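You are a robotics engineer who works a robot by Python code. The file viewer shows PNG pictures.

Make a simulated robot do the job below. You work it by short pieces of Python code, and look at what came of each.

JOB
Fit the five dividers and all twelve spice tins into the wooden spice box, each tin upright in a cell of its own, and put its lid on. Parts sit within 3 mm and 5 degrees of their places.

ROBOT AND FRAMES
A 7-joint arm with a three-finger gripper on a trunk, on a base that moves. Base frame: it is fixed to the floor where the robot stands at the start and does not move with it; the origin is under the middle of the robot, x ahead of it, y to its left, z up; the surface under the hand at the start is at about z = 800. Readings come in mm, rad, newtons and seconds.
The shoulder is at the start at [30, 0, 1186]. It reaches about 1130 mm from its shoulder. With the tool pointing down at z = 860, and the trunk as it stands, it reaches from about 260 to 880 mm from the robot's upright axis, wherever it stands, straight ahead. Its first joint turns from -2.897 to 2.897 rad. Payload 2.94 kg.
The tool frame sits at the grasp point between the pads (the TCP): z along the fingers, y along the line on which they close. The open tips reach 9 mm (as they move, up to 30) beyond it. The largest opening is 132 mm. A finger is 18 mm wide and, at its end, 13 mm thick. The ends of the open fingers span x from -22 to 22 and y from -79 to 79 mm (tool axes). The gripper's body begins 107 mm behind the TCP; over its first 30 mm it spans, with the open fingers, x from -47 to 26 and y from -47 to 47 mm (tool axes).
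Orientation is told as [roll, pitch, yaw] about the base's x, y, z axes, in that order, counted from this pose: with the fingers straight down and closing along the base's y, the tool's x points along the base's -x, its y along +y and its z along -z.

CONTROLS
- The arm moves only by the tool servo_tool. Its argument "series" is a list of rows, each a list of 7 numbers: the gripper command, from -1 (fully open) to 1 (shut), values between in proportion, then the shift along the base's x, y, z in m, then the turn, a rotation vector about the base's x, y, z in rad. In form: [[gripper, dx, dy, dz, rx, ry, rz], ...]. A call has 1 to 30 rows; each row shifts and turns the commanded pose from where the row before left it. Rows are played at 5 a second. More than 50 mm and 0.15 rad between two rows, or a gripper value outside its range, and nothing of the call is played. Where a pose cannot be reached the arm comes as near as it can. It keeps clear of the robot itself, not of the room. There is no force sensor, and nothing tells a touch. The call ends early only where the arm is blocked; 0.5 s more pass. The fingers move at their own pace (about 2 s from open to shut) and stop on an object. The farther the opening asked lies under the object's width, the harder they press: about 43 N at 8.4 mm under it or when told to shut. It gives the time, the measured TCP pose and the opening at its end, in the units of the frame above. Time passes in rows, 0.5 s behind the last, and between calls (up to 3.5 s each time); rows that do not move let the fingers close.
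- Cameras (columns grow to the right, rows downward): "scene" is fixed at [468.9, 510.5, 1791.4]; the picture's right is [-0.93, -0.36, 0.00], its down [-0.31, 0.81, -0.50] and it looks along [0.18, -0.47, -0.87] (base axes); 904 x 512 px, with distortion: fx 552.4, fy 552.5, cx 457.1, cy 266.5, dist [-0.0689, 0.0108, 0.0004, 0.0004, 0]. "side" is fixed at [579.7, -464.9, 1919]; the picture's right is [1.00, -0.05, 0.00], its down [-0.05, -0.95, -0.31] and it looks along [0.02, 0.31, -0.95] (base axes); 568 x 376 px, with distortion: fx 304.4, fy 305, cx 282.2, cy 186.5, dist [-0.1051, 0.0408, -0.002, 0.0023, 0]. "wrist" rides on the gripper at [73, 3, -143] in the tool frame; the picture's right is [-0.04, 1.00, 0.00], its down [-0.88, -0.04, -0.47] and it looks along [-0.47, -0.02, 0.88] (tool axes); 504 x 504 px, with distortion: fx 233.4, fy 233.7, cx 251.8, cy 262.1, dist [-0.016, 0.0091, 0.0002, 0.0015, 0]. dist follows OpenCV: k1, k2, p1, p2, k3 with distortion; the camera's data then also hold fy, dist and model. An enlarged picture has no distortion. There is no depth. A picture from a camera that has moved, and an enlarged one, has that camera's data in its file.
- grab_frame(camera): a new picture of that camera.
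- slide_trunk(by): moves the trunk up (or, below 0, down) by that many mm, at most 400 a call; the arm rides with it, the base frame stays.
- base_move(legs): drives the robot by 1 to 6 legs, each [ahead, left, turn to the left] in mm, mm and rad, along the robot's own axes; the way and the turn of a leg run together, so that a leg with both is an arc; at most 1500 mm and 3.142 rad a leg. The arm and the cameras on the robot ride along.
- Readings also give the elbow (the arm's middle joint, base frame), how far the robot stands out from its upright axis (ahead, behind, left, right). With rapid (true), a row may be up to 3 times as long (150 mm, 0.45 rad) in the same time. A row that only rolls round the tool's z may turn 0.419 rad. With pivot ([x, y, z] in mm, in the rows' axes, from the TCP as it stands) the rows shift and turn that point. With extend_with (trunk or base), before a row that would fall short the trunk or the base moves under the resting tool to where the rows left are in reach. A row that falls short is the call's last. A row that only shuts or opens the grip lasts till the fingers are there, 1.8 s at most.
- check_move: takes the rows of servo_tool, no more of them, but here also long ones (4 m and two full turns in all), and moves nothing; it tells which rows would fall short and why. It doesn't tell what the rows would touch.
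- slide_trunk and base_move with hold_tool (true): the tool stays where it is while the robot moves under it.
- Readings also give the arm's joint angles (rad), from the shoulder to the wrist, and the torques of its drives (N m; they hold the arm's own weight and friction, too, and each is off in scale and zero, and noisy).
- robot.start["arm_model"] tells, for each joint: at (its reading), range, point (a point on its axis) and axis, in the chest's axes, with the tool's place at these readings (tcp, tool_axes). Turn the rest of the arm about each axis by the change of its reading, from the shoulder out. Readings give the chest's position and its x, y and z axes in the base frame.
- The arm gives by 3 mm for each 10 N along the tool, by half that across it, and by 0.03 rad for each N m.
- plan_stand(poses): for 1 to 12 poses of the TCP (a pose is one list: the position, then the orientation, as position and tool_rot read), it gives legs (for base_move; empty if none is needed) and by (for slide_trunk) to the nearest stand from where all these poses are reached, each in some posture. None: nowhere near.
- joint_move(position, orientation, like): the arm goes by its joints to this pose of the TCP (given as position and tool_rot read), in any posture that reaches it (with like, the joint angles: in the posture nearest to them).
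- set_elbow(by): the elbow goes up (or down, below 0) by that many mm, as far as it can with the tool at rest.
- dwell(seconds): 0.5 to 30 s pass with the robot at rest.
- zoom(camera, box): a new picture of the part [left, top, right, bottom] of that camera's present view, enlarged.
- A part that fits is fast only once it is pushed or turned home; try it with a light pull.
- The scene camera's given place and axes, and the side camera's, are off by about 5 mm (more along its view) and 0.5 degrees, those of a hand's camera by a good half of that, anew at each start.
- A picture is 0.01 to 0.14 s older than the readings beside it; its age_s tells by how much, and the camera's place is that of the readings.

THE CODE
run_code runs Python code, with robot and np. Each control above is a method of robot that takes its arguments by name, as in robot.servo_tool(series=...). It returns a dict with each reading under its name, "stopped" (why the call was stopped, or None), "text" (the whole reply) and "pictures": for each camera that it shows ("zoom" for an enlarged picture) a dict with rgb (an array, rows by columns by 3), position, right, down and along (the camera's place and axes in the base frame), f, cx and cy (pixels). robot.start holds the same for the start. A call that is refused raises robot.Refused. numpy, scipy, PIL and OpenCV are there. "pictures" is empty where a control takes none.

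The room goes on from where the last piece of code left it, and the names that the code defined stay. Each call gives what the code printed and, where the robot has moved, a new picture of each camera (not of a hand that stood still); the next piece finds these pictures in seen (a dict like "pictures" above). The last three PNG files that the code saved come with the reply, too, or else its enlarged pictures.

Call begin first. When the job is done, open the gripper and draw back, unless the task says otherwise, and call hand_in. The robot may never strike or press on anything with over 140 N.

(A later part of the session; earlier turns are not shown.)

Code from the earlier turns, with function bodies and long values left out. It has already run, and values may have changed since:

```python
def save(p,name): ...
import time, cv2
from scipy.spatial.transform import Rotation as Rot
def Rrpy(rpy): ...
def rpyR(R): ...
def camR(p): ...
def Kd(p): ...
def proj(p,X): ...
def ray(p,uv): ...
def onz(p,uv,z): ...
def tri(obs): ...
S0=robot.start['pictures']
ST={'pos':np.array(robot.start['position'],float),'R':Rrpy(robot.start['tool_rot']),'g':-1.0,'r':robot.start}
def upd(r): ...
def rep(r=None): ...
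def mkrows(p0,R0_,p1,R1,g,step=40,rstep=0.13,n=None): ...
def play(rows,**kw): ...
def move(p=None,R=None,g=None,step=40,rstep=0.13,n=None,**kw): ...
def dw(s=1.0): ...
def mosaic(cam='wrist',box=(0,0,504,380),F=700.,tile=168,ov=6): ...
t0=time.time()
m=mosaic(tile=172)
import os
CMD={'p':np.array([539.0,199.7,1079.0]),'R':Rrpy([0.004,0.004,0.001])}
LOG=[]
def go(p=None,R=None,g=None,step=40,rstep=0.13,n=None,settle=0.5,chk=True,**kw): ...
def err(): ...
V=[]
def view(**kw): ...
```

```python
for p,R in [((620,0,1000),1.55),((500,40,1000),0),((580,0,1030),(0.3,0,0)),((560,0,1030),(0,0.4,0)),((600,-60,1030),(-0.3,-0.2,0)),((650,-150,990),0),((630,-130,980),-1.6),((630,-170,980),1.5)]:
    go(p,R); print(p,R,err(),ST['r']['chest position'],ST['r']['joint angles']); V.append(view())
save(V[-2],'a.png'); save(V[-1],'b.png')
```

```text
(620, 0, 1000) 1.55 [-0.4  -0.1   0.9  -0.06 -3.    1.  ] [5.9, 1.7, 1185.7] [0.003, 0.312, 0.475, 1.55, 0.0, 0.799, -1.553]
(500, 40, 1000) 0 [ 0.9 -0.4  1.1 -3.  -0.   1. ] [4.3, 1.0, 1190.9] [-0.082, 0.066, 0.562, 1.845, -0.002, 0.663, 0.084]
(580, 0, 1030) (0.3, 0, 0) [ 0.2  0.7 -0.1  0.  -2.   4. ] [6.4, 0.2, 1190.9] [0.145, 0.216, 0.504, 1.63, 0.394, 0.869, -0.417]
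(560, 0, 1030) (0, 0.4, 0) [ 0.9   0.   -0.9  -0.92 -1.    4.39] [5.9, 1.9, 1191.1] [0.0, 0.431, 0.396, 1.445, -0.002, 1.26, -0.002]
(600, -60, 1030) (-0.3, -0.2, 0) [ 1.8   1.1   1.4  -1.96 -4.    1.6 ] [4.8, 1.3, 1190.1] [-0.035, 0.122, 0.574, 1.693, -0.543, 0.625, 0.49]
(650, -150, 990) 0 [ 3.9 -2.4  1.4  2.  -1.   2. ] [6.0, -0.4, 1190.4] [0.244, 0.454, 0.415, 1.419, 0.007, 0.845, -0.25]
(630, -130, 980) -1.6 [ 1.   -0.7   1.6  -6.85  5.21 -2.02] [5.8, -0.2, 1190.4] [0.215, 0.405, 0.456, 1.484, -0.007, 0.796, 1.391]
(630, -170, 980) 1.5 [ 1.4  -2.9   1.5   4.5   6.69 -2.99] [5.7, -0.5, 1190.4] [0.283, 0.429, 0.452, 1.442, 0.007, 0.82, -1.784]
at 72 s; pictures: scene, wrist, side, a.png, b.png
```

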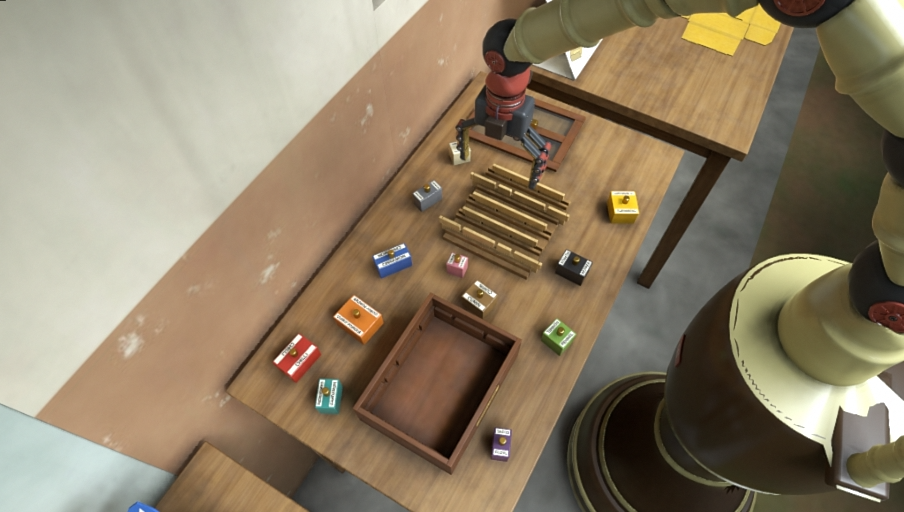

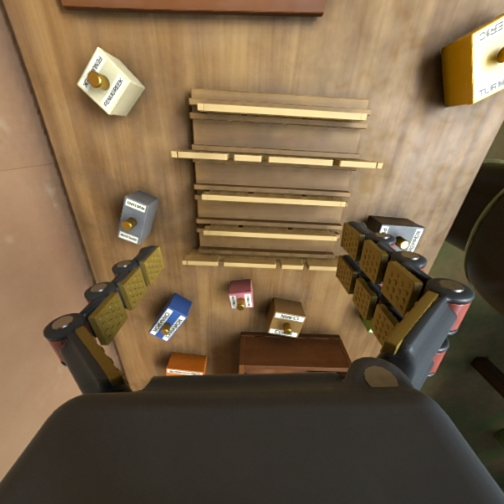

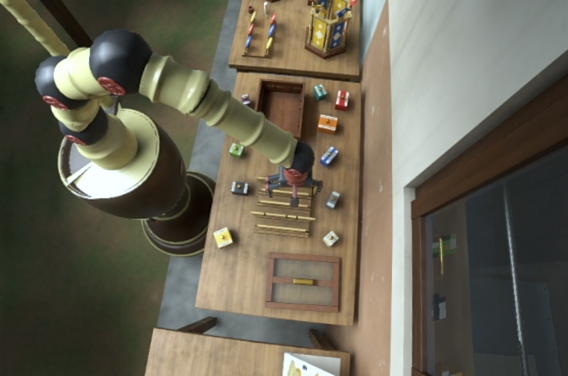

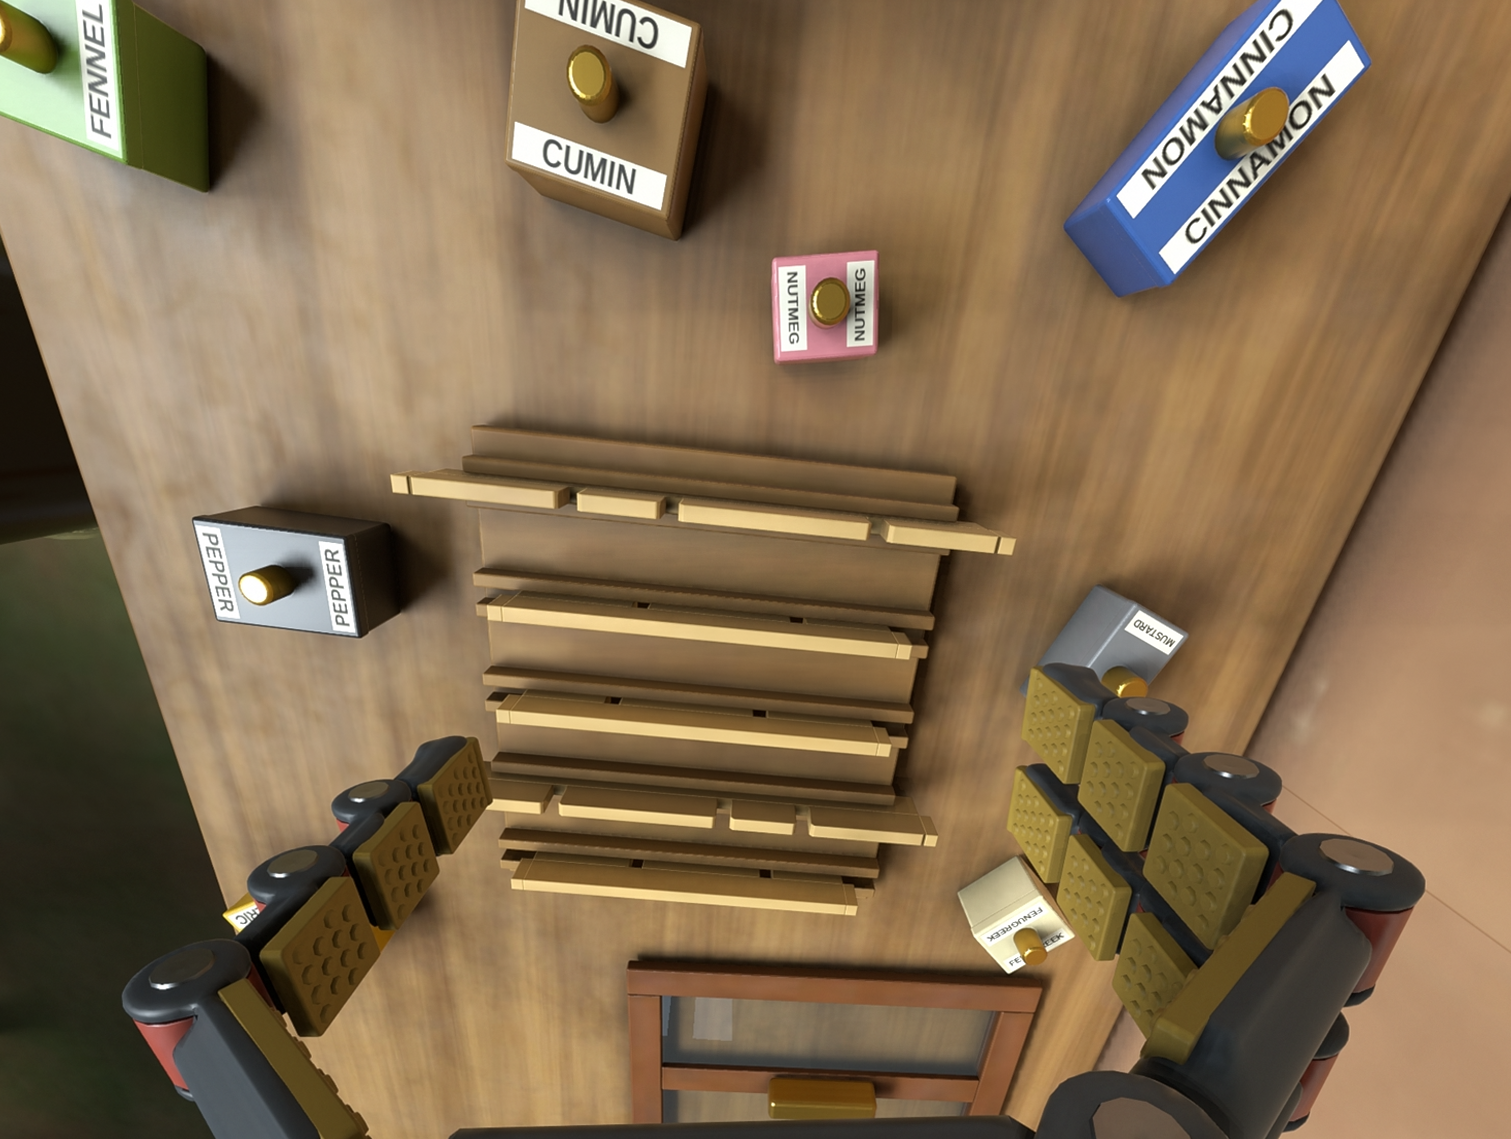

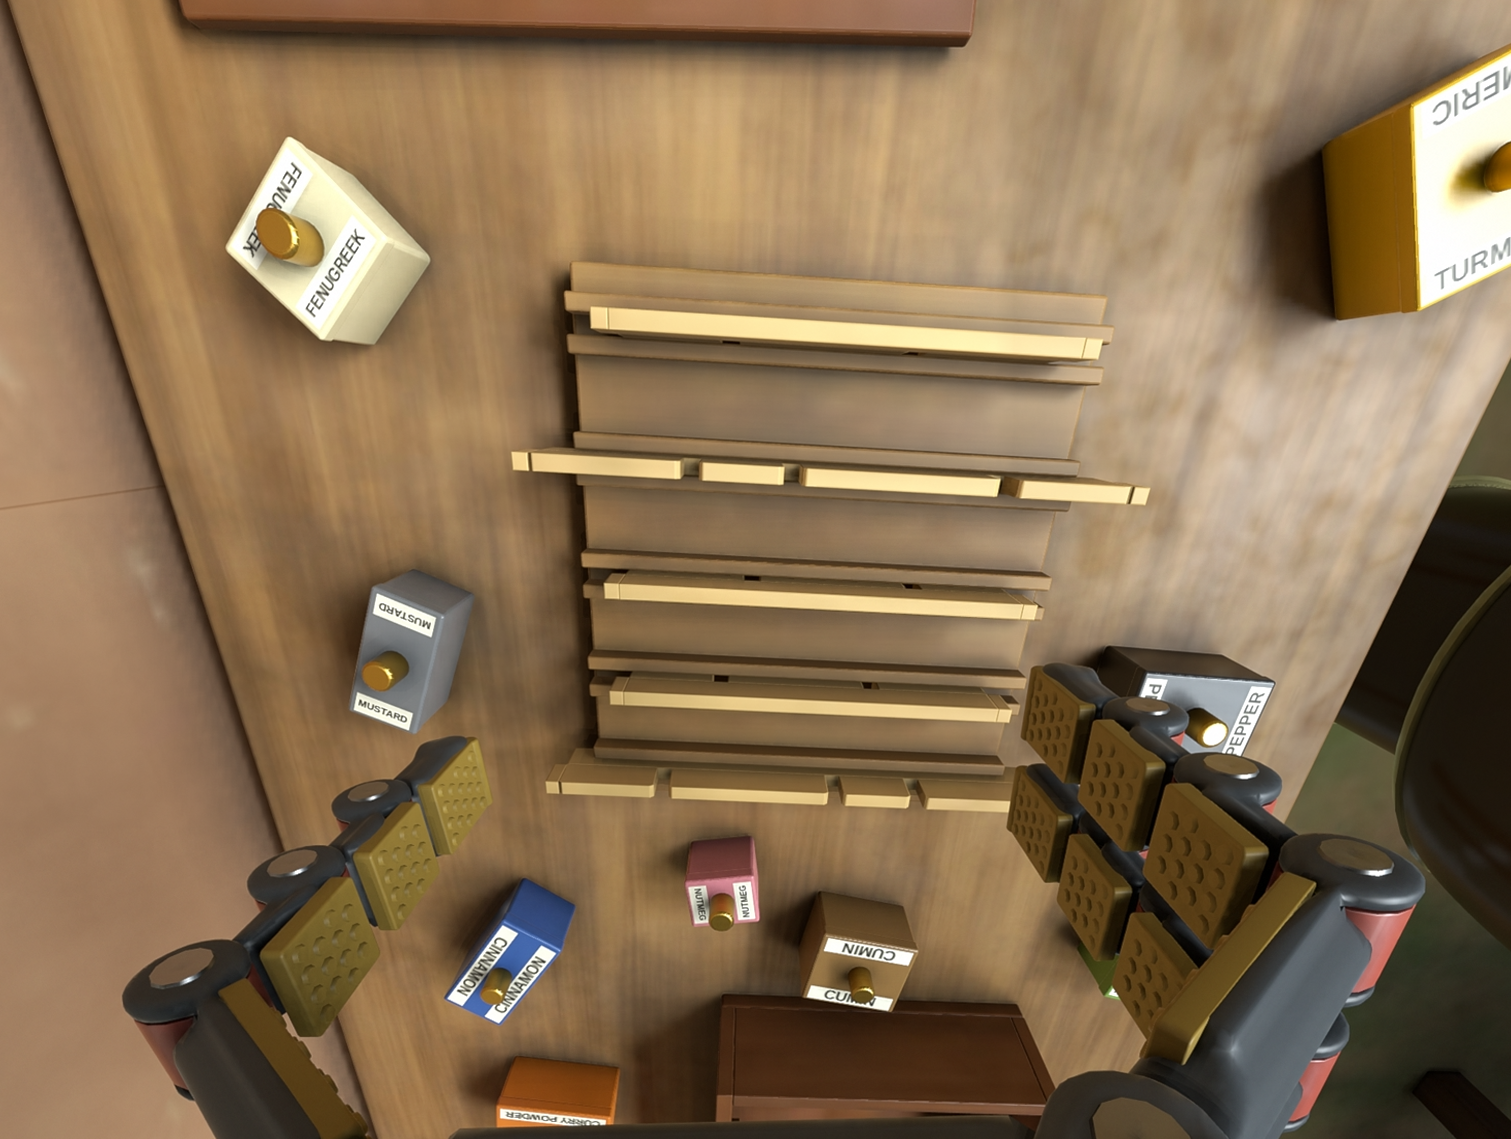

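```python
for p,R in [((770,-250,1000),0),((660,-420,1000),0),((620,-400,1000),-1.4),((460,-280,1000),0),((470,-100,1000),0.0),((500,250,1000),0.0)]:
    go(p,R); print(p,R,err(),ST['r']['chest position'],ST['r']['joint angles']); V.append(view())
import pickle
pickle.dump(V,open('V.pkl','wb'))
go((400,-100,1100),0)
SC=mosaic('scene',box=(220,60,700,512),F=1650.,tile=300)
save(V[16],'a.png');save(SC,'b.png')
```

```text
(770, -250, 1000) 0 [ 3.6  -3.6  -1.3  -1.99 -3.    4.  ] [7.8, -1.5, 1190.0] [0.33, 0.846, 0.23, 0.925, 0.0, 1.131, -0.333]
(660, -420, 1000) 0 [ 0.9  -3.    1.7  -1.99 -3.    5.  ] [7.0, -2.5, 1192.2] [0.592, 0.756, 0.279, 1.025, 0.0, 1.075, -0.595]
(620, -400, 1000) -1.4 [ 0.4  -1.5   1.5  -3.64  3.43  1.99] [6.4, -2.1, 1192.2] [0.597, 0.627, 0.347, 1.171, -0.003, 0.991, 0.805]
(460, -280, 1000) 0 [ 3.   -5.2  -0.3   5.   -4.    0.01] [3.6, -1.6, 1191.2] [0.586, 0.155, 0.548, 1.724, 0.009, 0.71, -0.593]
(470, -100, 1000) 0.0 [ 6.8  -1.8   2.3   3.   -4.    0.01] [4.5, 0.3, 1191.6] [0.229, 0.026, 0.586, 1.873, 0.007, 0.649, -0.234]
(500, 250, 1000) 0.0 [ 2.9 -2.6 -1.5  1.  -2.   0. ] [4.0, 4.0, 1190.1] [-0.48, 0.185, 0.546, 1.682, 0.0, 0.719, 0.48]
at 93 s; pictures: scene, wrist, side, a.png, b.png
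```

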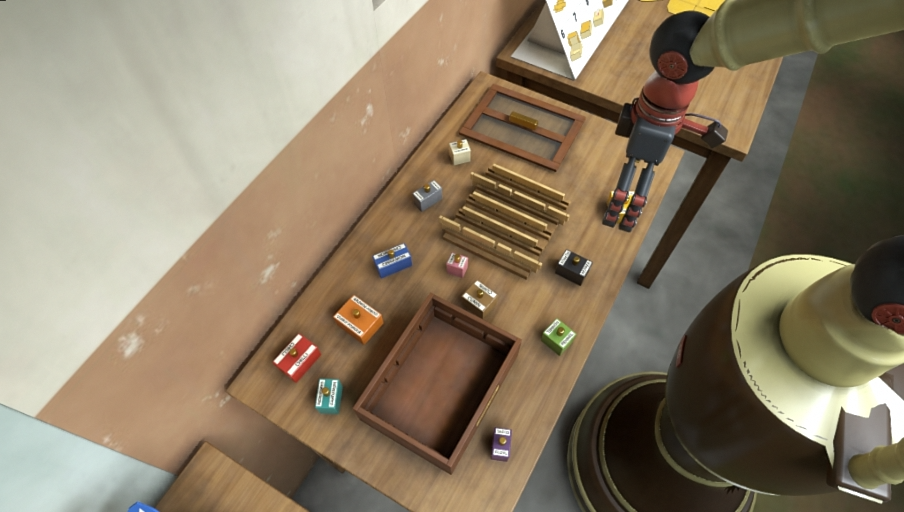

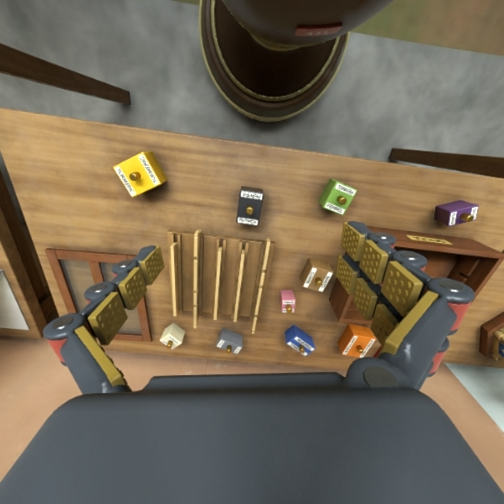

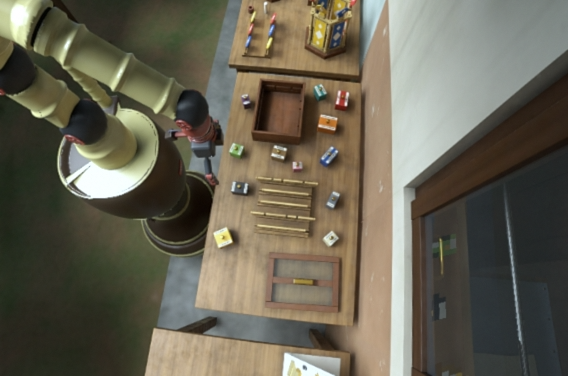

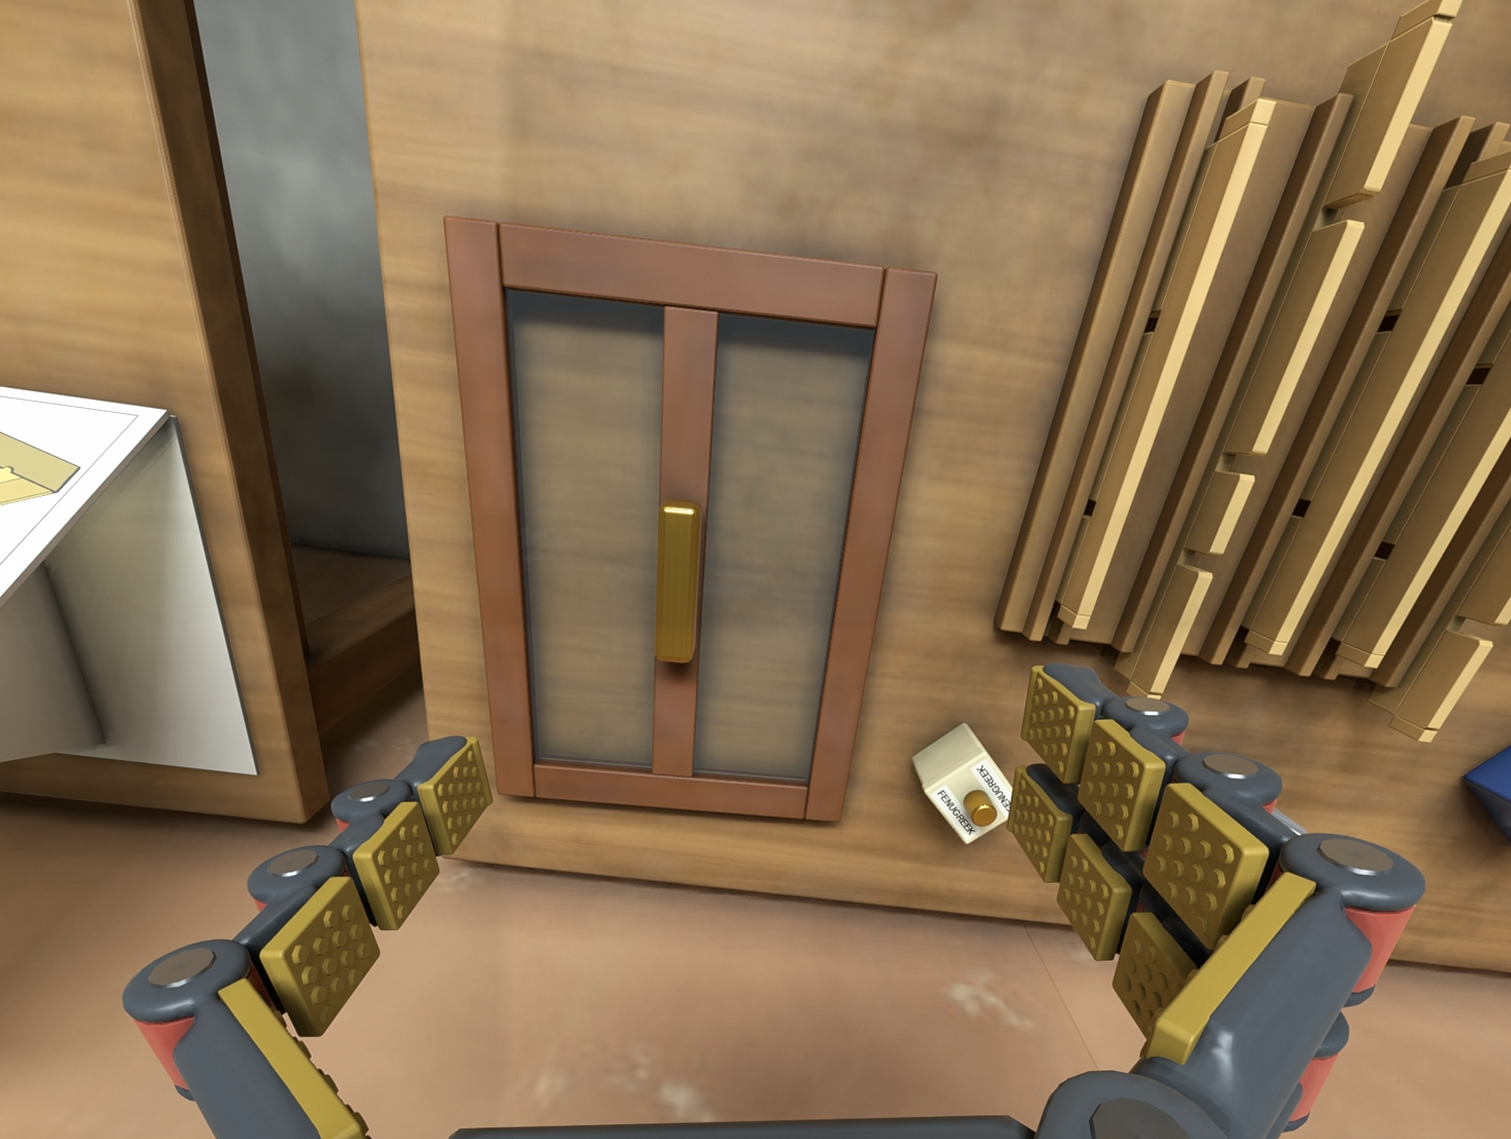

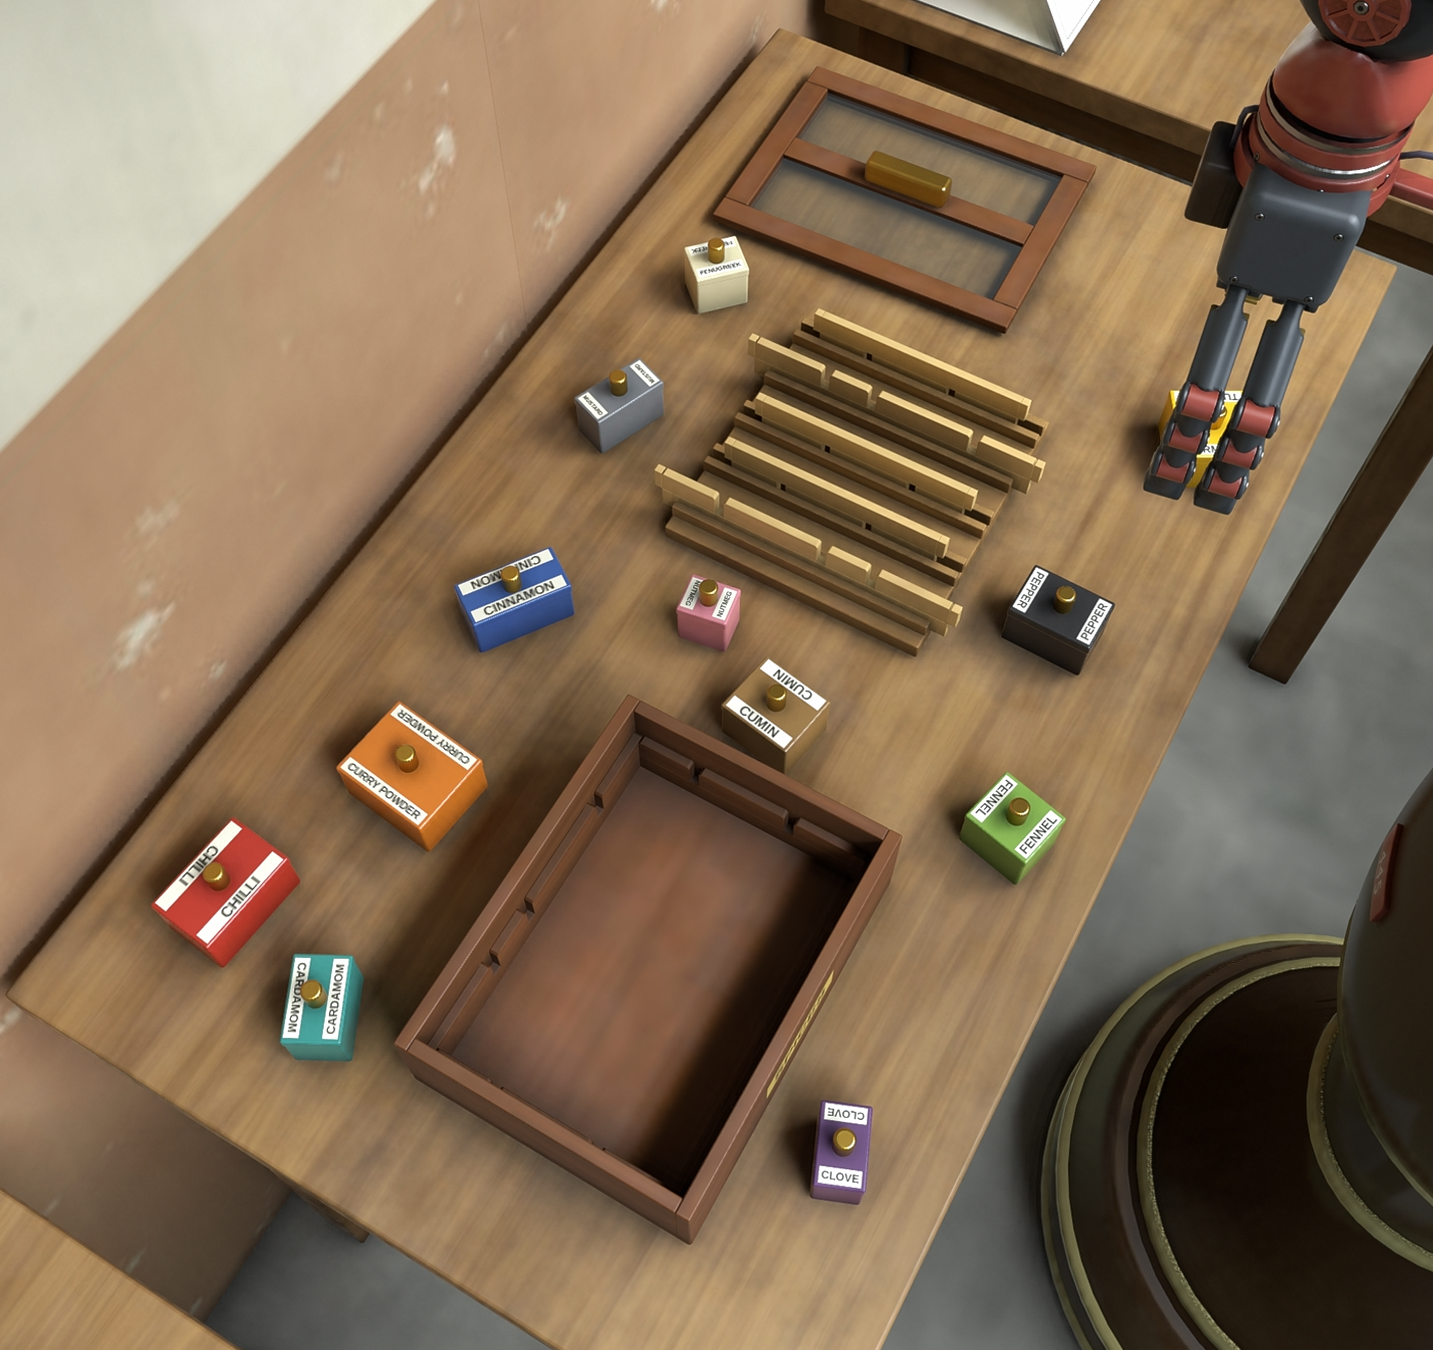

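```python
GM=np.ones((1139,1511),np.uint8)
cv2.fillPoly(GM,[np.array([(480,730),(500,800),(445,865),(440,900),(390,935),(380,970),(325,1040),(380,1139),(170,1139),(115,990),(140,945),(240,925),(240,860),(325,835),(325,780),(410,755),(430,730)]),np.array([(1025,655),(1095,660),(1110,690),(1190,700),(1200,745),(1290,765),(1290,825),(1400,835),(1435,890),(1400,990),(1370,1010),(1345,1139),(1030,1139),(1060,1070),(1125,1060),(1105,1000),(1110,965),(1055,925),(1045,890),(1000,830),(1005,760),(1015,730)])],0)
GM[1105:]=0
X0,X1,Y0,Y1=280,980,-620,460; RES=0.5
def Hplane(p,z,x0=X0,y0=Y0,res=RES):
    # ortho pixel (col->y, row->x) to image
    K,_=Kd(p);R=camR(p);o=np.array(p['position'])
    A=np.array([[0,res,x0-o[0]],[res,0,y0-o[1]],[0,0,z-o[2]]])
    return K@R@A
def ortho(p,z,img=None,box=(X0,X1,Y0,Y1),res=RES,flags=cv2.INTER_LINEAR):
    H=Hplane(p,z,box[0],box[2],res)
    return cv2.warpPerspective(p['rgb'] if img is None else img,H,(int((box[3]-box[2])/res),int((box[1]-box[0])/res)),flags=flags|cv2.WARP_INVERSE_MAP)
def gray(p): return np.log(cv2.cvtColor(p['rgb'],cv2.COLOR_RGB2GRAY).astype(np.float32)+20)
def vmask(p):
    m=p['valid'].astype(np.uint8)
    if m.shape==GM.shape: m=m*GM
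    return m
def bp(p,z):
    g=ortho(p,z,cv2.GaussianBlur(gray(p),(0,0),0.6)); m=ortho(p,z,vmask(p),flags=cv2.INTER_NEAREST)
    # in front and not too oblique
    xs=X0+np.arange(g.shape[0])*RES; ys=Y0+np.arange(g.shape[1])*RES; o=p['position']
    d=np.hypot(xs[:,None]-o[0],ys[None,:]-o[1]); m=m*(d<1.25*(o[2]-z))
    return cv2.GaussianBlur(g,(0,0),0.8)-cv2.GaussianBlur(g,(0,0),6), m.astype(np.uint8)
ALL=V+[SC]
O=ortho(V[0],800); 
acc=np.zeros(O.shape,np.float32);w=np.zeros(O.shape[:2],np.float32)
for p in V:
    o=p['position']; xs=X0+np.arange(O.shape[0])*RES; ys=Y0+np.arange(O.shape[1])*RES
    ww=ortho(p,836,vmask(p),flags=cv2.INTER_NEAREST)*np.exp(-(np.hypot(xs[:,None]-o[0],ys[None,:]-o[1])/45)**2)
    acc+=ortho(p,836)*ww[...,None];w+=ww
save((acc/np.maximum(w,1e-30)[...,None]).astype(np.uint8)[::1,::1],'a.png')
b,m=bp(V[1],800); save(np.clip(128+b*m*2500,0,255).astype(np.uint8)[100:1300,900:2100],'b.png')
```

```text
at 93 s; pictures: b.png
```

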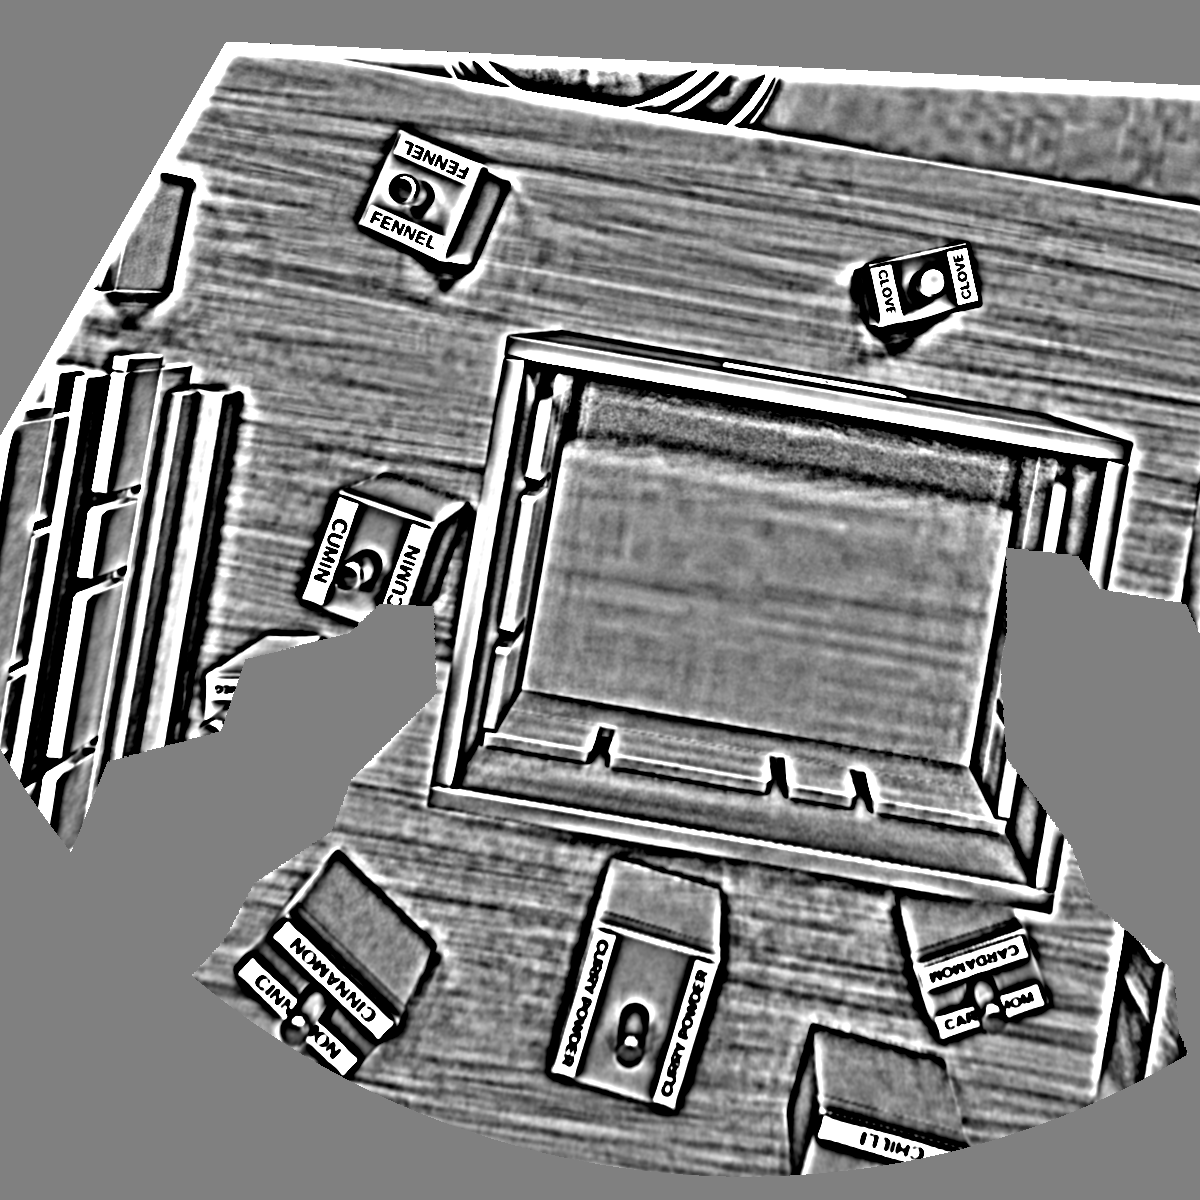

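```python
def subpix(r):
    j,i=np.unravel_index(np.argmax(r),r.shape)
    if j==0 or i==0 or j==r.shape[0]-1 or i==r.shape[1]-1: return None
    a=r[j-1:j+2,i-1:i+2].astype(float)
    g=np.array([(a[1,2]-a[1,0])/2,(a[2,1]-a[0,1])/2]);Hh=np.array([[a[1,2]-2*a[1,1]+a[1,0],(a[2,2]-a[2,0]-a[0,2]+a[0,0])/4],[0,a[2,1]-2*a[1,1]+a[0,1]]]);Hh[1,0]=Hh[0,1]
    if np.linalg.det(Hh)<=0: return None
    d=-np.linalg.solve(Hh,g)
    if np.abs(d).max()>1.5: return None
    return i+d[0],j+d[1],r[j,i]
def tracks(views,z,kind,S=20):
    B=[bp(p,z) for p in views]; T=[]
    if kind=='table':
        h=32; cl=[]
        for b,m in B:
            bad=((np.abs(b)>0.09)|(m==0)).astype(np.uint8)
            cl.append(cv2.dilate(bad,np.ones((2*h+9,2*h+9),np.uint8))==0)
        cand=[(j,i) for j in range(h+S+2,B[0][0].shape[0]-h-S-2,44) for i in range(h+S+2,B[0][0].shape[1]-h-S-2,44)]
        thr=0.7
    else:
        h=11; cl=[cv2.erode(m,np.ones((2*h+2*S,2*h+2*S),np.uint8))>0 for b,m in B]; cand=[]
        for (b,m),p in zip(B,views):
            o=p['position']; xs=X0+np.arange(b.shape[0])*RES; ys=Y0+np.arange(b.shape[1])*RES
            mm=(cv2.erode(m,np.ones((70,70),np.uint8))>0)&(np.hypot(xs[:,None]-o[0],ys[None,:]-o[1])<170)
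            wh=ortho(p,z).min(2)>170
            mm&=cv2.blur(wh.astype(np.float32),(13,13))>0.45
            c=cv2.goodFeaturesToTrack(b,100,0.05,12,mask=mm.astype(np.uint8),blockSize=9)
            if c is not None:
                for i,j in c.reshape(-1,2).astype(int):
                    if all(abs(j-a)+abs(i-bb)>16 for a,bb in cand) and h+S+2<j<b.shape[0]-h-S-2 and h+S+2<i<b.shape[1]-h-S-2: cand.append((j,i))
        thr=0.85
    Hs=[Hplane(p,z) for p in views]
    for j,i in cand:
        X=np.array([X0+j*RES,Y0+i*RES,z])
        ks=[k for k in range(len(views)) if cl[k][j,i]]
        if len(ks)<2: continue
        k0=min(ks,key=lambda k:np.linalg.norm(views[k]['position']-X)*700/views[k]['f']*(1 if views[k]['f']<1000 else 2))
        tp=B[k0][0][j-h:j+h+1,i-h:i+h+1]; obs=[]
        for k in ks:
            if k==k0: u,v=i,j
            else:
                r=cv2.matchTemplate(B[k][0][j-h-S:j+h+S+1,i-h-S:i+h+S+1],tp,cv2.TM_CCOEFF_NORMED)
                s=subpix(r)
                if s is None or s[2]<thr: continue
                u,v=i+s[0]-S,j+s[1]-S
            q=Hs[k]@[u,v,1]; obs.append((k,q[0]/q[2],q[1]/q[2]))
        if len(obs)>=(2 if kind=='table' else 3) : T.append((X,kind,obs))
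    return T
t0=time.time()
T1=tracks(ALL,800,'table',S=24);T2=tracks(ALL,836,'label',S=22)
print(len(T1),len(T2),time.time()-t0)
for T in (T1,T2): print(np.bincount([o[0] for t in T for o in t[2]],minlength=len(ALL)))
```

```text
429 129 33.52202367782593
[171 107  98  79  80  84  96  95 116 148 126  87  88  83  66  56  35 113 153 133  92 151]
[78 57 38 51 39 51 53 52 62 85 61 34 27 40 51 41  2 14 24 40 25 62]
at 93 s; pictures: none, as the robot has not moved
```

```python
from scipy.sparse import lil_matrix
w0=S0['wrist']; Rt0=Rrpy(robot.start['tool_rot'])
HEp0=Rt0.T@(w0['position']-np.array(robot.start['position'])); HER0=Rt0.T@camR(w0).T   # cam->tool
# average nominal mount over the views
HEp0=np.mean([p['read'][1].T@(p['position']-p['read'][0]) for p in V],0)
HER0=Rot.from_matrix([p['read'][1].T@camR(p).T for p in V]).mean().as_matrix()
print(HEp0, np.std([p['read'][1].T@(p['position']-p['read'][0]) for p in V],0))
def BA(views,T,nV,verbose=True,use='read'):
    n=len(views);m=len(T)
    ci=np.array([o[0] for t in T for o in t[2]]);pi=np.array([i for i,t in enumerate(T) for o in t[2]]);uv=np.array([o[1:] for t in T for o in t[2]])
    tab=np.array([t[1]=='table' for t in T])
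    Rc0=np.array([camR(p).T for p in views]);f=np.array([p['f'] for p in views]);c=np.array([[p['cx'],p['cy']] for p in views])
    x0=np.r_[np.c_[np.array([p['position'] for p in views]),np.zeros((n,3))].ravel(),np.array([t[0] for t in T]).ravel(),np.zeros(6),800]
    sig=np.where(tab[pi],0.6,0.4)
    def un(x):
        C=x[:6*n].reshape(n,6);P=x[6*n:6*n+3*m].reshape(m,3)
        Rc=Rot.from_rotvec(C[:,3:]/300).as_matrix()@Rc0
        hp=HEp0+x[-7:-4];hR=Rot.from_rotvec(x[-4:-1]/300).as_matrix()@HER0
        return C[:,:3],Rc,P,hp,hR,x[-1]
    def toolres(x,use):
        o,Rc,P,hp,hR,zt=un(x)
        Rt=Rc[:nV]@hR.T; pt=o[:nV]-Rt@hp
        return np.c_[pt-np.array([p[use][0] for p in views[:nV]]),Rot.from_matrix(Rt@np.array([p[use][1].T for p in views[:nV]])).as_rotvec()*1000]
    def res(x):
        o,Rc,P,hp,hR,zt=un(x)
        Xc=np.einsum('nji,nj->ni',Rc[ci],P[pi]-o[ci])
        e=(Xc[:,:2]/Xc[:,2:]*f[ci,None]+c[ci]-uv)/sig[:,None]
        e=e/np.sqrt(np.sqrt(1+(e**2).sum(1,keepdims=True)/2))
        tr=toolres(x,use)/[1.5,1.5,1.5,2.5,2.5,2.5]
        return np.r_[e.ravel(),tr.ravel(),((P[:,2]-zt)/0.05*tab),x[-7:-4]/3,x[-4:-1]/300/0.006]
    N=len(x0);r0=res(x0);Sp=lil_matrix((len(r0),N),dtype=int)
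    for k in range(len(ci)):
        Sp[2*k:2*k+2,6*ci[k]:6*ci[k]+6]=1;Sp[2*k:2*k+2,6*n+3*pi[k]:6*n+3*pi[k]+3]=1
    b=2*len(ci)
    for k in range(nV): Sp[b+6*k:b+6*k+6,6*k:6*k+6]=1;Sp[b+6*k:b+6*k+6,N-7:N-1]=1
    b+=6*nV
    for k in range(m): Sp[b+k,6*n+3*k+2]=1;Sp[b+k,N-1]=1
    b+=m
    for k in range(6): Sp[b+k,N-7+k]=1
    from scipy.optimize._numdiff import approx_derivative,group_columns
    from scipy.sparse.linalg import spsolve
    import scipy.sparse as sp
    Sp=Sp.tocsc();gr=group_columns(Sp);x=x0.copy();lam=1e-4
    for it in range(25):
        r=res(x);J=approx_derivative(res,x,method='2-point',abs_step=1e-4,sparsity=(Sp,gr))
        dx=-spsolve((J.T@J+lam*sp.eye(N)).tocsc(),J.T@r);x=x+dx
        if np.abs(dx[:6*n]).max()<2e-3:break
    o,Rc,P,hp,hR,zt=un(x)
    Xc=np.einsum('nji,nj->ni',Rc[ci],P[pi]-o[ci]);e=np.linalg.norm(Xc[:,:2]/Xc[:,2:]*f[ci,None]+c[ci]-uv,axis=1)
    print('it',it,'median px',np.median(e[tab[pi]]),np.median(e[~tab[pi]]),'frac>2',(e>2).mean(),'ztable',zt,'HE',x[-7:-4],x[-4:-1]/300*1000)
    return dict(o=o,Rc=Rc,P=P,hp=hp,hR=hR,zt=zt,e=e,ci=ci,pi=pi,tab=tab,rr=toolres(x,'read'),rc=toolres(x,'cmd'))
def prune(T,B,thr):
    out=[];k=0
    for i,t in enumerate(T):
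        ob=[o for j,o in enumerate(t[2]) if B['e'][k+j]<thr];k+=len(t[2])
        if len(ob)>=(2 if t[1]=='table' else 3): out.append((B['P'][i],t[1],ob))
    return out
T=T1+T2
B=BA(ALL,T,len(V)); T=prune(T,B,2.0); B=BA(ALL,T,len(V)); T=prune(T,B,1.2); B=BA(ALL,T,len(V))
for k in range(len(V)): print(k,V[k]['cmd'][0],'true-read',B['rr'][k],' true-cmd',B['rc'][k])
print(B['rr'].std(0),B['rc'].std(0),B['rc'].mean(0))
print('label z',np.percentile(B['P'][~B['tab'],2],[5,25,50,75,95]))
print(B['o'][-1]-SC['position'])
```

```text
[  72.96    3.53 -142.62] [0.65 1.01 0.87]
it 24 median px 0.2298683357141682 0.1352281403641041 frac>2 0.10573366214549938 ztable 798.2190514352629 HE [ 4.16  1.5  -3.85] [ 1.76 -0.19 -4.91]
it 24 median px 0.3341990962620962 0.42216076885558707 frac>2 0.3709281961471103 ztable 796.8095351736589 HE [ 5.07  1.1  -4.83] [-0.22 -0.19 -6.67]
it 24 median px 0.12175833897231308 0.08275407473016289 frac>2 0.04473219540906415 ztable 797.4525489384163 HE [ 4.37  1.05 -3.52] [ 0.15 -0.5  -4.91]
0 [ 539.   199.7 1079. ] true-read [-0.41 -0.21  0.62 -0.3  -0.47 -0.52]  true-cmd [-1.71 -0.11  1.62 -0.3  -0.47 -0.52]
1 [ 560.  200. 1000.] true-read [-0.27  0.27  0.52  0.57 -0.5  -0.03]  true-cmd [-1.27 -2.43  3.02 -3.43 -1.5  -0.03]
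2 [650. 220. 990.] true-read [-0.53  0.14 -0.44  0.18 -0.77 -0.22]  true-cmd [ 0.47 -2.16  1.16 -3.82 -1.77 -0.22]
3 [ 620.  180. 1000.] true-read [ 0.27 -0.45 -0.15 -0.03 -0.18 -0.04]  true-cmd [-0.33 -0.15  2.25  4.21  2.46 -1.03]
4 [ 620.  240. 1000.] true-read [ 0.05  0.68 -0.15 -0.2   1.31  1.65]  true-cmd [ 0.55  0.18  0.55 -8.01  3.29  0.64]
5 [ 760.  220. 1000.] true-read [-0.09 -0.81  0.17 -1.19  0.87 -0.07]  true-cmd [-0.49  1.49  1.17 -1.19 -4.13 -0.07]
6 [ 770.    0. 1000.] true-read [-0.04 -0.02  1.15  0.17  1.57  0.08]  true-cmd [ 1.76 -2.12  1.45 -0.83 -4.43 -0.92]
7 [ 620.    0. 1000.] true-read [-0.34 -0.31 -0.53 -0.32  0.37 -1.53]  true-cmd [-0.74 -0.41  0.37 -0.39 -2.63 -0.53]
8 [ 500.   40. 1000.] true-read [ 0.49 -0.1   1.37  0.84 -0.94  0.67]  true-cmd [ 1.39 -0.5   2.47 -2.16 -0.94  1.67]
9 [ 580.    0. 1030.] true-read [-0.22 -1.16  0.52  0.01 -0.72 -0.45]  true-cmd [-0.02 -0.46  0.42  0.01 -2.72  3.55]
10 [ 560.    0. 1030.] true-read [ 0.98  0.86 -0.71 -0.15 -0.9  -0.69]  true-cmd [ 1.88  0.86 -1.61 -1.07 -1.9   3.69]
11 [ 600.  -60. 1030.] true-read [-0.48 -0.19 -0.41  0.26  0.2   0.65]  true-cmd [ 1.32  0.91  0.99 -1.69 -3.8   2.24]
12 [ 650. -150.  990.] true-read [-0.77 -0.35  0.21  0.8   0.39  0.26]  true-cmd [ 3.13 -2.75  1.61  2.81 -0.6   2.26]
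13 [ 630. -130.  980.] true-read [ 0.44 -0.06 -0.9   1.01 -0.31  0.75]  true-cmd [ 1.44 -0.76  0.7  -5.84  4.9  -1.26]
14 [ 630. -170.  980.] true-read [ 0.78  0.9  -0.49  0.68 -0.96  0.38]  true-cmd [ 2.18 -2.    1.01  5.18  5.74 -2.6 ]
15 [ 770. -250. 1000.] true-read [ 0.  0. -0. -0. -0. -0.]  true-cmd [ 3.6  -3.6  -1.3  -1.99 -3.    4.  ]
16 [ 660. -420. 1000.] true-read [ 0.  0. -0. -0. -0. -0.]  true-cmd [ 0.9  -3.    1.7  -1.99 -3.    5.  ]
17 [ 620. -400. 1000.] true-read [ 0.34 -0.35 -0.29  0.65 -0.85 -1.46]  true-cmd [ 0.74 -1.85  1.21 -2.99  2.58  0.54]
18 [ 460. -280. 1000.] true-read [-0.32  1.    0.63 -0.85  0.94  0.46]  true-cmd [ 2.68 -4.2   0.33  4.16 -3.06  0.47]
19 [ 470. -100. 1000.] true-read [-0.27  0.06 -0.43 -0.59  0.06  0.24]  true-cmd [ 6.53 -1.74  1.87  2.41 -3.94  0.25]
20 [ 500.  250. 1000.] true-read [ 0.61  0.33 -0.64  0.52 -1.01  0.47]  true-cmd [ 3.51 -2.27 -2.14  1.52 -3.01  0.47]
[0.45 0.53 0.6  0.56 0.76 0.7 ] [1.87 1.51 1.26 3.23 2.97 1.92] [ 1.31 -1.29  0.9  -0.73 -1.05  0.84]
label z [837.48 837.61 837.69 837.74 838.16]
[0. 0. 0.]
at 93 s; pictures: none, as the robot has not moved
```

```python
from scipy.optimize._numdiff import approx_derivative,group_columns
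from scipy.sparse.linalg import spsolve
import scipy.sparse as sp
def BA(views,T,nV,use='read'):
    n=len(views);m=len(T)
    ci=np.array([o[0] for t in T for o in t[2]]);pi=np.array([i for i,t in enumerate(T) for o in t[2]]);uv=np.array([o[1:] for t in T for o in t[2]])
    tab=np.array([t[1]=='table' for t in T])
    Rc0=np.array([camR(p).T for p in views]);f=np.array([p['f'] for p in views]);c=np.array([[p['cx'],p['cy']] for p in views])
    x0=np.r_[np.c_[np.array([p['position'] for p in views]),np.zeros((n,3))].ravel(),np.array([t[0] for t in T]).ravel(),np.zeros(6),800]
    sig=np.where(tab[pi],0.5,0.3); W=np.ones(len(ci))
    def un(x):
        C=x[:6*n].reshape(n,6);P=x[6*n:6*n+3*m].reshape(m,3)
        Rc=Rot.from_rotvec(C[:,3:]/300).as_matrix()@Rc0
        return C[:,:3],Rc,P,HEp0+x[-7:-4],Rot.from_rotvec(x[-4:-1]/300).as_matrix()@HER0,x[-1]
    def toolres(x,use):
        o,Rc,P,hp,hR,zt=un(x)
        Rt=Rc[:nV]@hR.T; pt=o[:nV]-Rt@hp
        return np.c_[pt-np.array([p[use][0] for p in views[:nV]]),Rot.from_matrix(Rt@np.array([p[use][1].T for p in views[:nV]])).as_rotvec()*1000]
    def rp(x):
        o,Rc,P,hp,hR,zt=un(x)
        Xc=np.einsum('nji,nj->ni',Rc[ci],P[pi]-o[ci])
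        return Xc[:,:2]/Xc[:,2:]*f[ci,None]+c[ci]-uv
    def res(x):
        P=x[6*n:6*n+3*m].reshape(m,3)
        tr=toolres(x,use)/[.6,.6,.6,.8,.8,.8]
        return np.r_[(rp(x)*(W/sig)[:,None]).ravel(),tr.ravel(),((P[:,2]-x[-1])/0.05*tab),x[-7:-4]/3,x[-4:-1]/300/0.006]
    N=len(x0);r0=res(x0);Sp=lil_matrix((len(r0),N),dtype=int)
    for k in range(len(ci)):
        Sp[2*k:2*k+2,6*ci[k]:6*ci[k]+6]=1;Sp[2*k:2*k+2,6*n+3*pi[k]:6*n+3*pi[k]+3]=1
    b=2*len(ci)
    for k in range(nV): Sp[b+6*k:b+6*k+6,6*k:6*k+6]=1;Sp[b+6*k:b+6*k+6,N-7:N-1]=1
    b+=6*nV
    for k in range(m): Sp[b+k,6*n+3*k+2]=1;Sp[b+k,N-1]=1
    b+=m
    for k in range(6): Sp[b+k,N-7+k]=1
    Sp=Sp.tocsc();gr=group_columns(Sp);x=x0.copy()
    for it in range(30):
        e=np.linalg.norm(rp(x),axis=1); s=max(0.6,10*0.6**it); W[:]=1/np.sqrt(1+(e/s)**2)
        r=res(x);J=approx_derivative(res,x,method='2-point',abs_step=1e-4,sparsity=(Sp,gr))
        Hh=(J.T@J+1e-4*sp.eye(N)).tocsc()
        dx=-spsolve(Hh,J.T@r);x=x+dx
        if it>8 and np.abs(dx[:6*n]).max()<5e-3:break
    o,Rc,P,hp,hR,zt=un(x);e=np.linalg.norm(rp(x),axis=1)
    E=np.zeros((N,7));E[-7:]=np.eye(7);sd_=np.sqrt(np.diag(spsolve(Hh,E)[-7:]))
    print('it',it,'median px',np.median(e[tab[pi]]),np.median(e[~tab[pi]]),'frac>2',(e>2).mean(),'ztable',zt,'HE',x[-7:-4],x[-4:-1]/300*1000,'sd',sd_)
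    return dict(o=o,Rc=Rc,P=P,hp=hp,hR=hR,zt=zt,e=e,ci=ci,pi=pi,tab=tab,rr=toolres(x,'read'),rc=toolres(x,'cmd'))
T=T1+T2
B=BA(ALL,T,len(V)); T=prune(T,B,1.5); B=BA(ALL,T,len(V))
print(np.bincount(B['ci']))
for k in range(len(V)): print(k,V[k]['cmd'][0],'true-read',B['rr'][k])
print(B['rr'].std(0),B['rc'].std(0),B['rc'].mean(0))
print('label z',np.percentile(B['P'][~B['tab'],2],[5,25,50,75,95]))
print(B['o'][-1]-SC['position'],B['hp'])
```

```text
it 12 median px 0.1506136148293311 0.08618228406586101 frac>2 0.10203452527743527 ztable 798.9358966032238 HE [ 4.44  1.14 -5.35] [ 0.26 -0.34 -5.27] sd [0.21 0.21 0.92 0.06 0.06 0.17 0.94]
it 9 median px 0.12841745506783614 0.08183085290568413 frac>2 0.0 ztable 798.8927724255249 HE [ 4.45  1.12 -5.36] [ 0.15 -0.36 -5.27] sd [0.21 0.21 0.92 0.06 0.06 0.17 0.94]
[207 131  98  94  83 111 135 127 176 210 179 117 108 118 114  92  35 126 169 169  86 163]
0 [ 539.   199.7 1079. ] true-read [-0.35 -0.18  0.6  -0.17 -0.26 -0.55]
1 [ 560.  200. 1000.] true-read [-0.2   0.25  0.15  0.57 -0.95  0.02]
2 [650. 220. 990.] true-read [-0.4   0.19 -0.59  0.36 -0.6  -0.27]
3 [ 620.  180. 1000.] true-read [-0.2  -0.34  0.42 -1.02 -0.78 -0.46]
4 [ 620.  240. 1000.] true-read [-0.12  0.73 -0.23  0.02  1.19  1.73]
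5 [ 760.  220. 1000.] true-read [ 0.06 -0.75 -0.02 -0.94  0.81 -0.14]
6 [ 770.    0. 1000.] true-read [ 0.11  0.01  0.92  0.12  1.11 -0.  ]
7 [ 620.    0. 1000.] true-read [-0.13 -0.21 -0.73 -0.09  0.64 -1.36]
8 [ 500.   40. 1000.] true-read [ 0.54 -0.12  1.27  0.57 -0.79  0.68]
9 [ 580.    0. 1030.] true-read [-0.06 -0.71  0.39  0.08 -0.59 -0.43]
10 [ 560.    0. 1030.] true-read [ 0.48  0.81 -0.69 -0.41 -0.63 -0.53]
11 [ 600.  -60. 1030.] true-read [-0.02 -0.85 -0.31  0.45  0.35  0.71]
12 [ 650. -150.  990.] true-read [-0.84 -0.37  0.06  1.23 -0.69 -0.52]
13 [ 630. -130.  980.] true-read [-0.09 -0.3  -0.62  1.75 -1.63  1.49]
14 [ 630. -170.  980.] true-read [ 1.03  0.89 -0.82  1.21 -1.15  0.62]
15 [ 770. -250. 1000.] true-read [-0.27  0.34  0.73 -0.08  1.18  0.08]
16 [ 660. -420. 1000.] true-read [-0.15  0.49  0.43 -0.11  0.23 -0.51]
17 [ 620. -400. 1000.] true-read [ 0.67 -0.79 -0.21  0.43 -0.34 -1.73]
18 [ 460. -280. 1000.] true-read [-0.41  0.64  0.55 -1.21  0.07  0.37]
19 [ 470. -100. 1000.] true-read [-0.18 -0.15 -0.48 -0.6   0.21  0.32]
20 [ 500.  250. 1000.] true-read [ 0.52  0.42 -0.81  0.42 -1.17  0.5 ]
[0.42 0.53 0.61 0.73 0.81 0.8 ] [1.85 1.5  1.25 3.14 2.84 1.85] [ 1.3  -1.3   0.9  -0.71 -1.14  0.81]
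label z [838.86 839.09 839.16 839.21 839.24]
[-5.16 -5.74  1.92] [  77.41    4.65 -147.98]
at 93 s; pictures: none, as the robot has not moved
```

```python
HEp,HER=B['hp'].copy(),B['hR'].copy(); ZT=B['zt']
def setpose(p,o,Rc):
    q=dict(p);q['position']=np.array(o);q['right'],q['down'],q['along']=Rc[:,0].copy(),Rc[:,1].copy(),Rc[:,2].copy();return q
VR=[setpose(p,B['o'][k],B['Rc'][k]) for k,p in enumerate(ALL)]; SCR=VR[-1]
cs=[tri([(VR[2],a),(SCR,b)]) for a,b in [((337,90),(901,834)),((1203,230),(689,1212)),((409,717),(630,695))]]
for c in cs: print(c)
def orthoF(p,c,yaw,z,hx,hy,res):
    # image: row -> local x (down), col -> local y (right)
    K,_=Kd(p);R=camR(p);o=np.array(p['position']);ex=np.array([np.cos(yaw),np.sin(yaw),0]);ey=np.array([-np.sin(yaw),np.cos(yaw),0])
    org=np.array([c[0],c[1],z])-hx*ex-hy*ey
    H=K@R@np.c_[ey*res,ex*res,org-o]
    return cv2.warpPerspective(p['rgb'],H,(int(2*hy/res)+1,int(2*hx/res)+1),flags=cv2.INTER_CUBIC|cv2.WARP_INVERSE_MAP)
def gam(im,g=0.55): return (255*(im/255.)**g).astype(np.uint8)
def ticks(im,hx,hy,res,st=10):
    im=im.copy()
    for y in np.arange(-(hy//st)*st,hy+1e-6,st):
        c=int(round((y+hy)/res));cv2.line(im,(c,0),(c,8),(255,255,0),1)
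        if y%(2*st)==0: cv2.putText(im,'%d'%y,(c-12,22),0,0.4,(255,255,0),1)
    for x in np.arange(-(hx//st)*st,hx+1e-6,st):
        c=int(round((x+hx)/res));cv2.line(im,(0,c),(8,c),(255,255,0),1)
        if x%(2*st)==0: cv2.putText(im,'%d'%x,(10,c+4),0,0.4,(255,255,0),1)
    return im
c=(cs[1][0]+cs[2][0])/2; d=cs[1][0]-cs[0][0]; yaw=np.arctan2(-d[0],d[1]); print(c,yaw,np.linalg.norm(d),np.linalg.norm(cs[2][0]-cs[0][0]))
BOX={'c':c[:2].copy(),'yaw':yaw,'ztop':c[2]}
save(ticks(gam(orthoF(VR[2],c,yaw,ZT+40,110,140,0.2)),110,140,0.2),'a.png')
```

```text
(array([490.93, 108.02, 874.79]), [0.3801773723281199, 0.3801773723281176])
(array([532.75, 354.68, 880.94]), [0.053869129206530135, 0.05386912920632874])
(array([675.46,  81.31, 883.5 ]), [0.1065645539121038, 0.10656455391204829])
[604.11 218.   882.22] -0.16795867457362273 250.25484189610802 186.65957161539035
at 93 s; pictures: a.png
```

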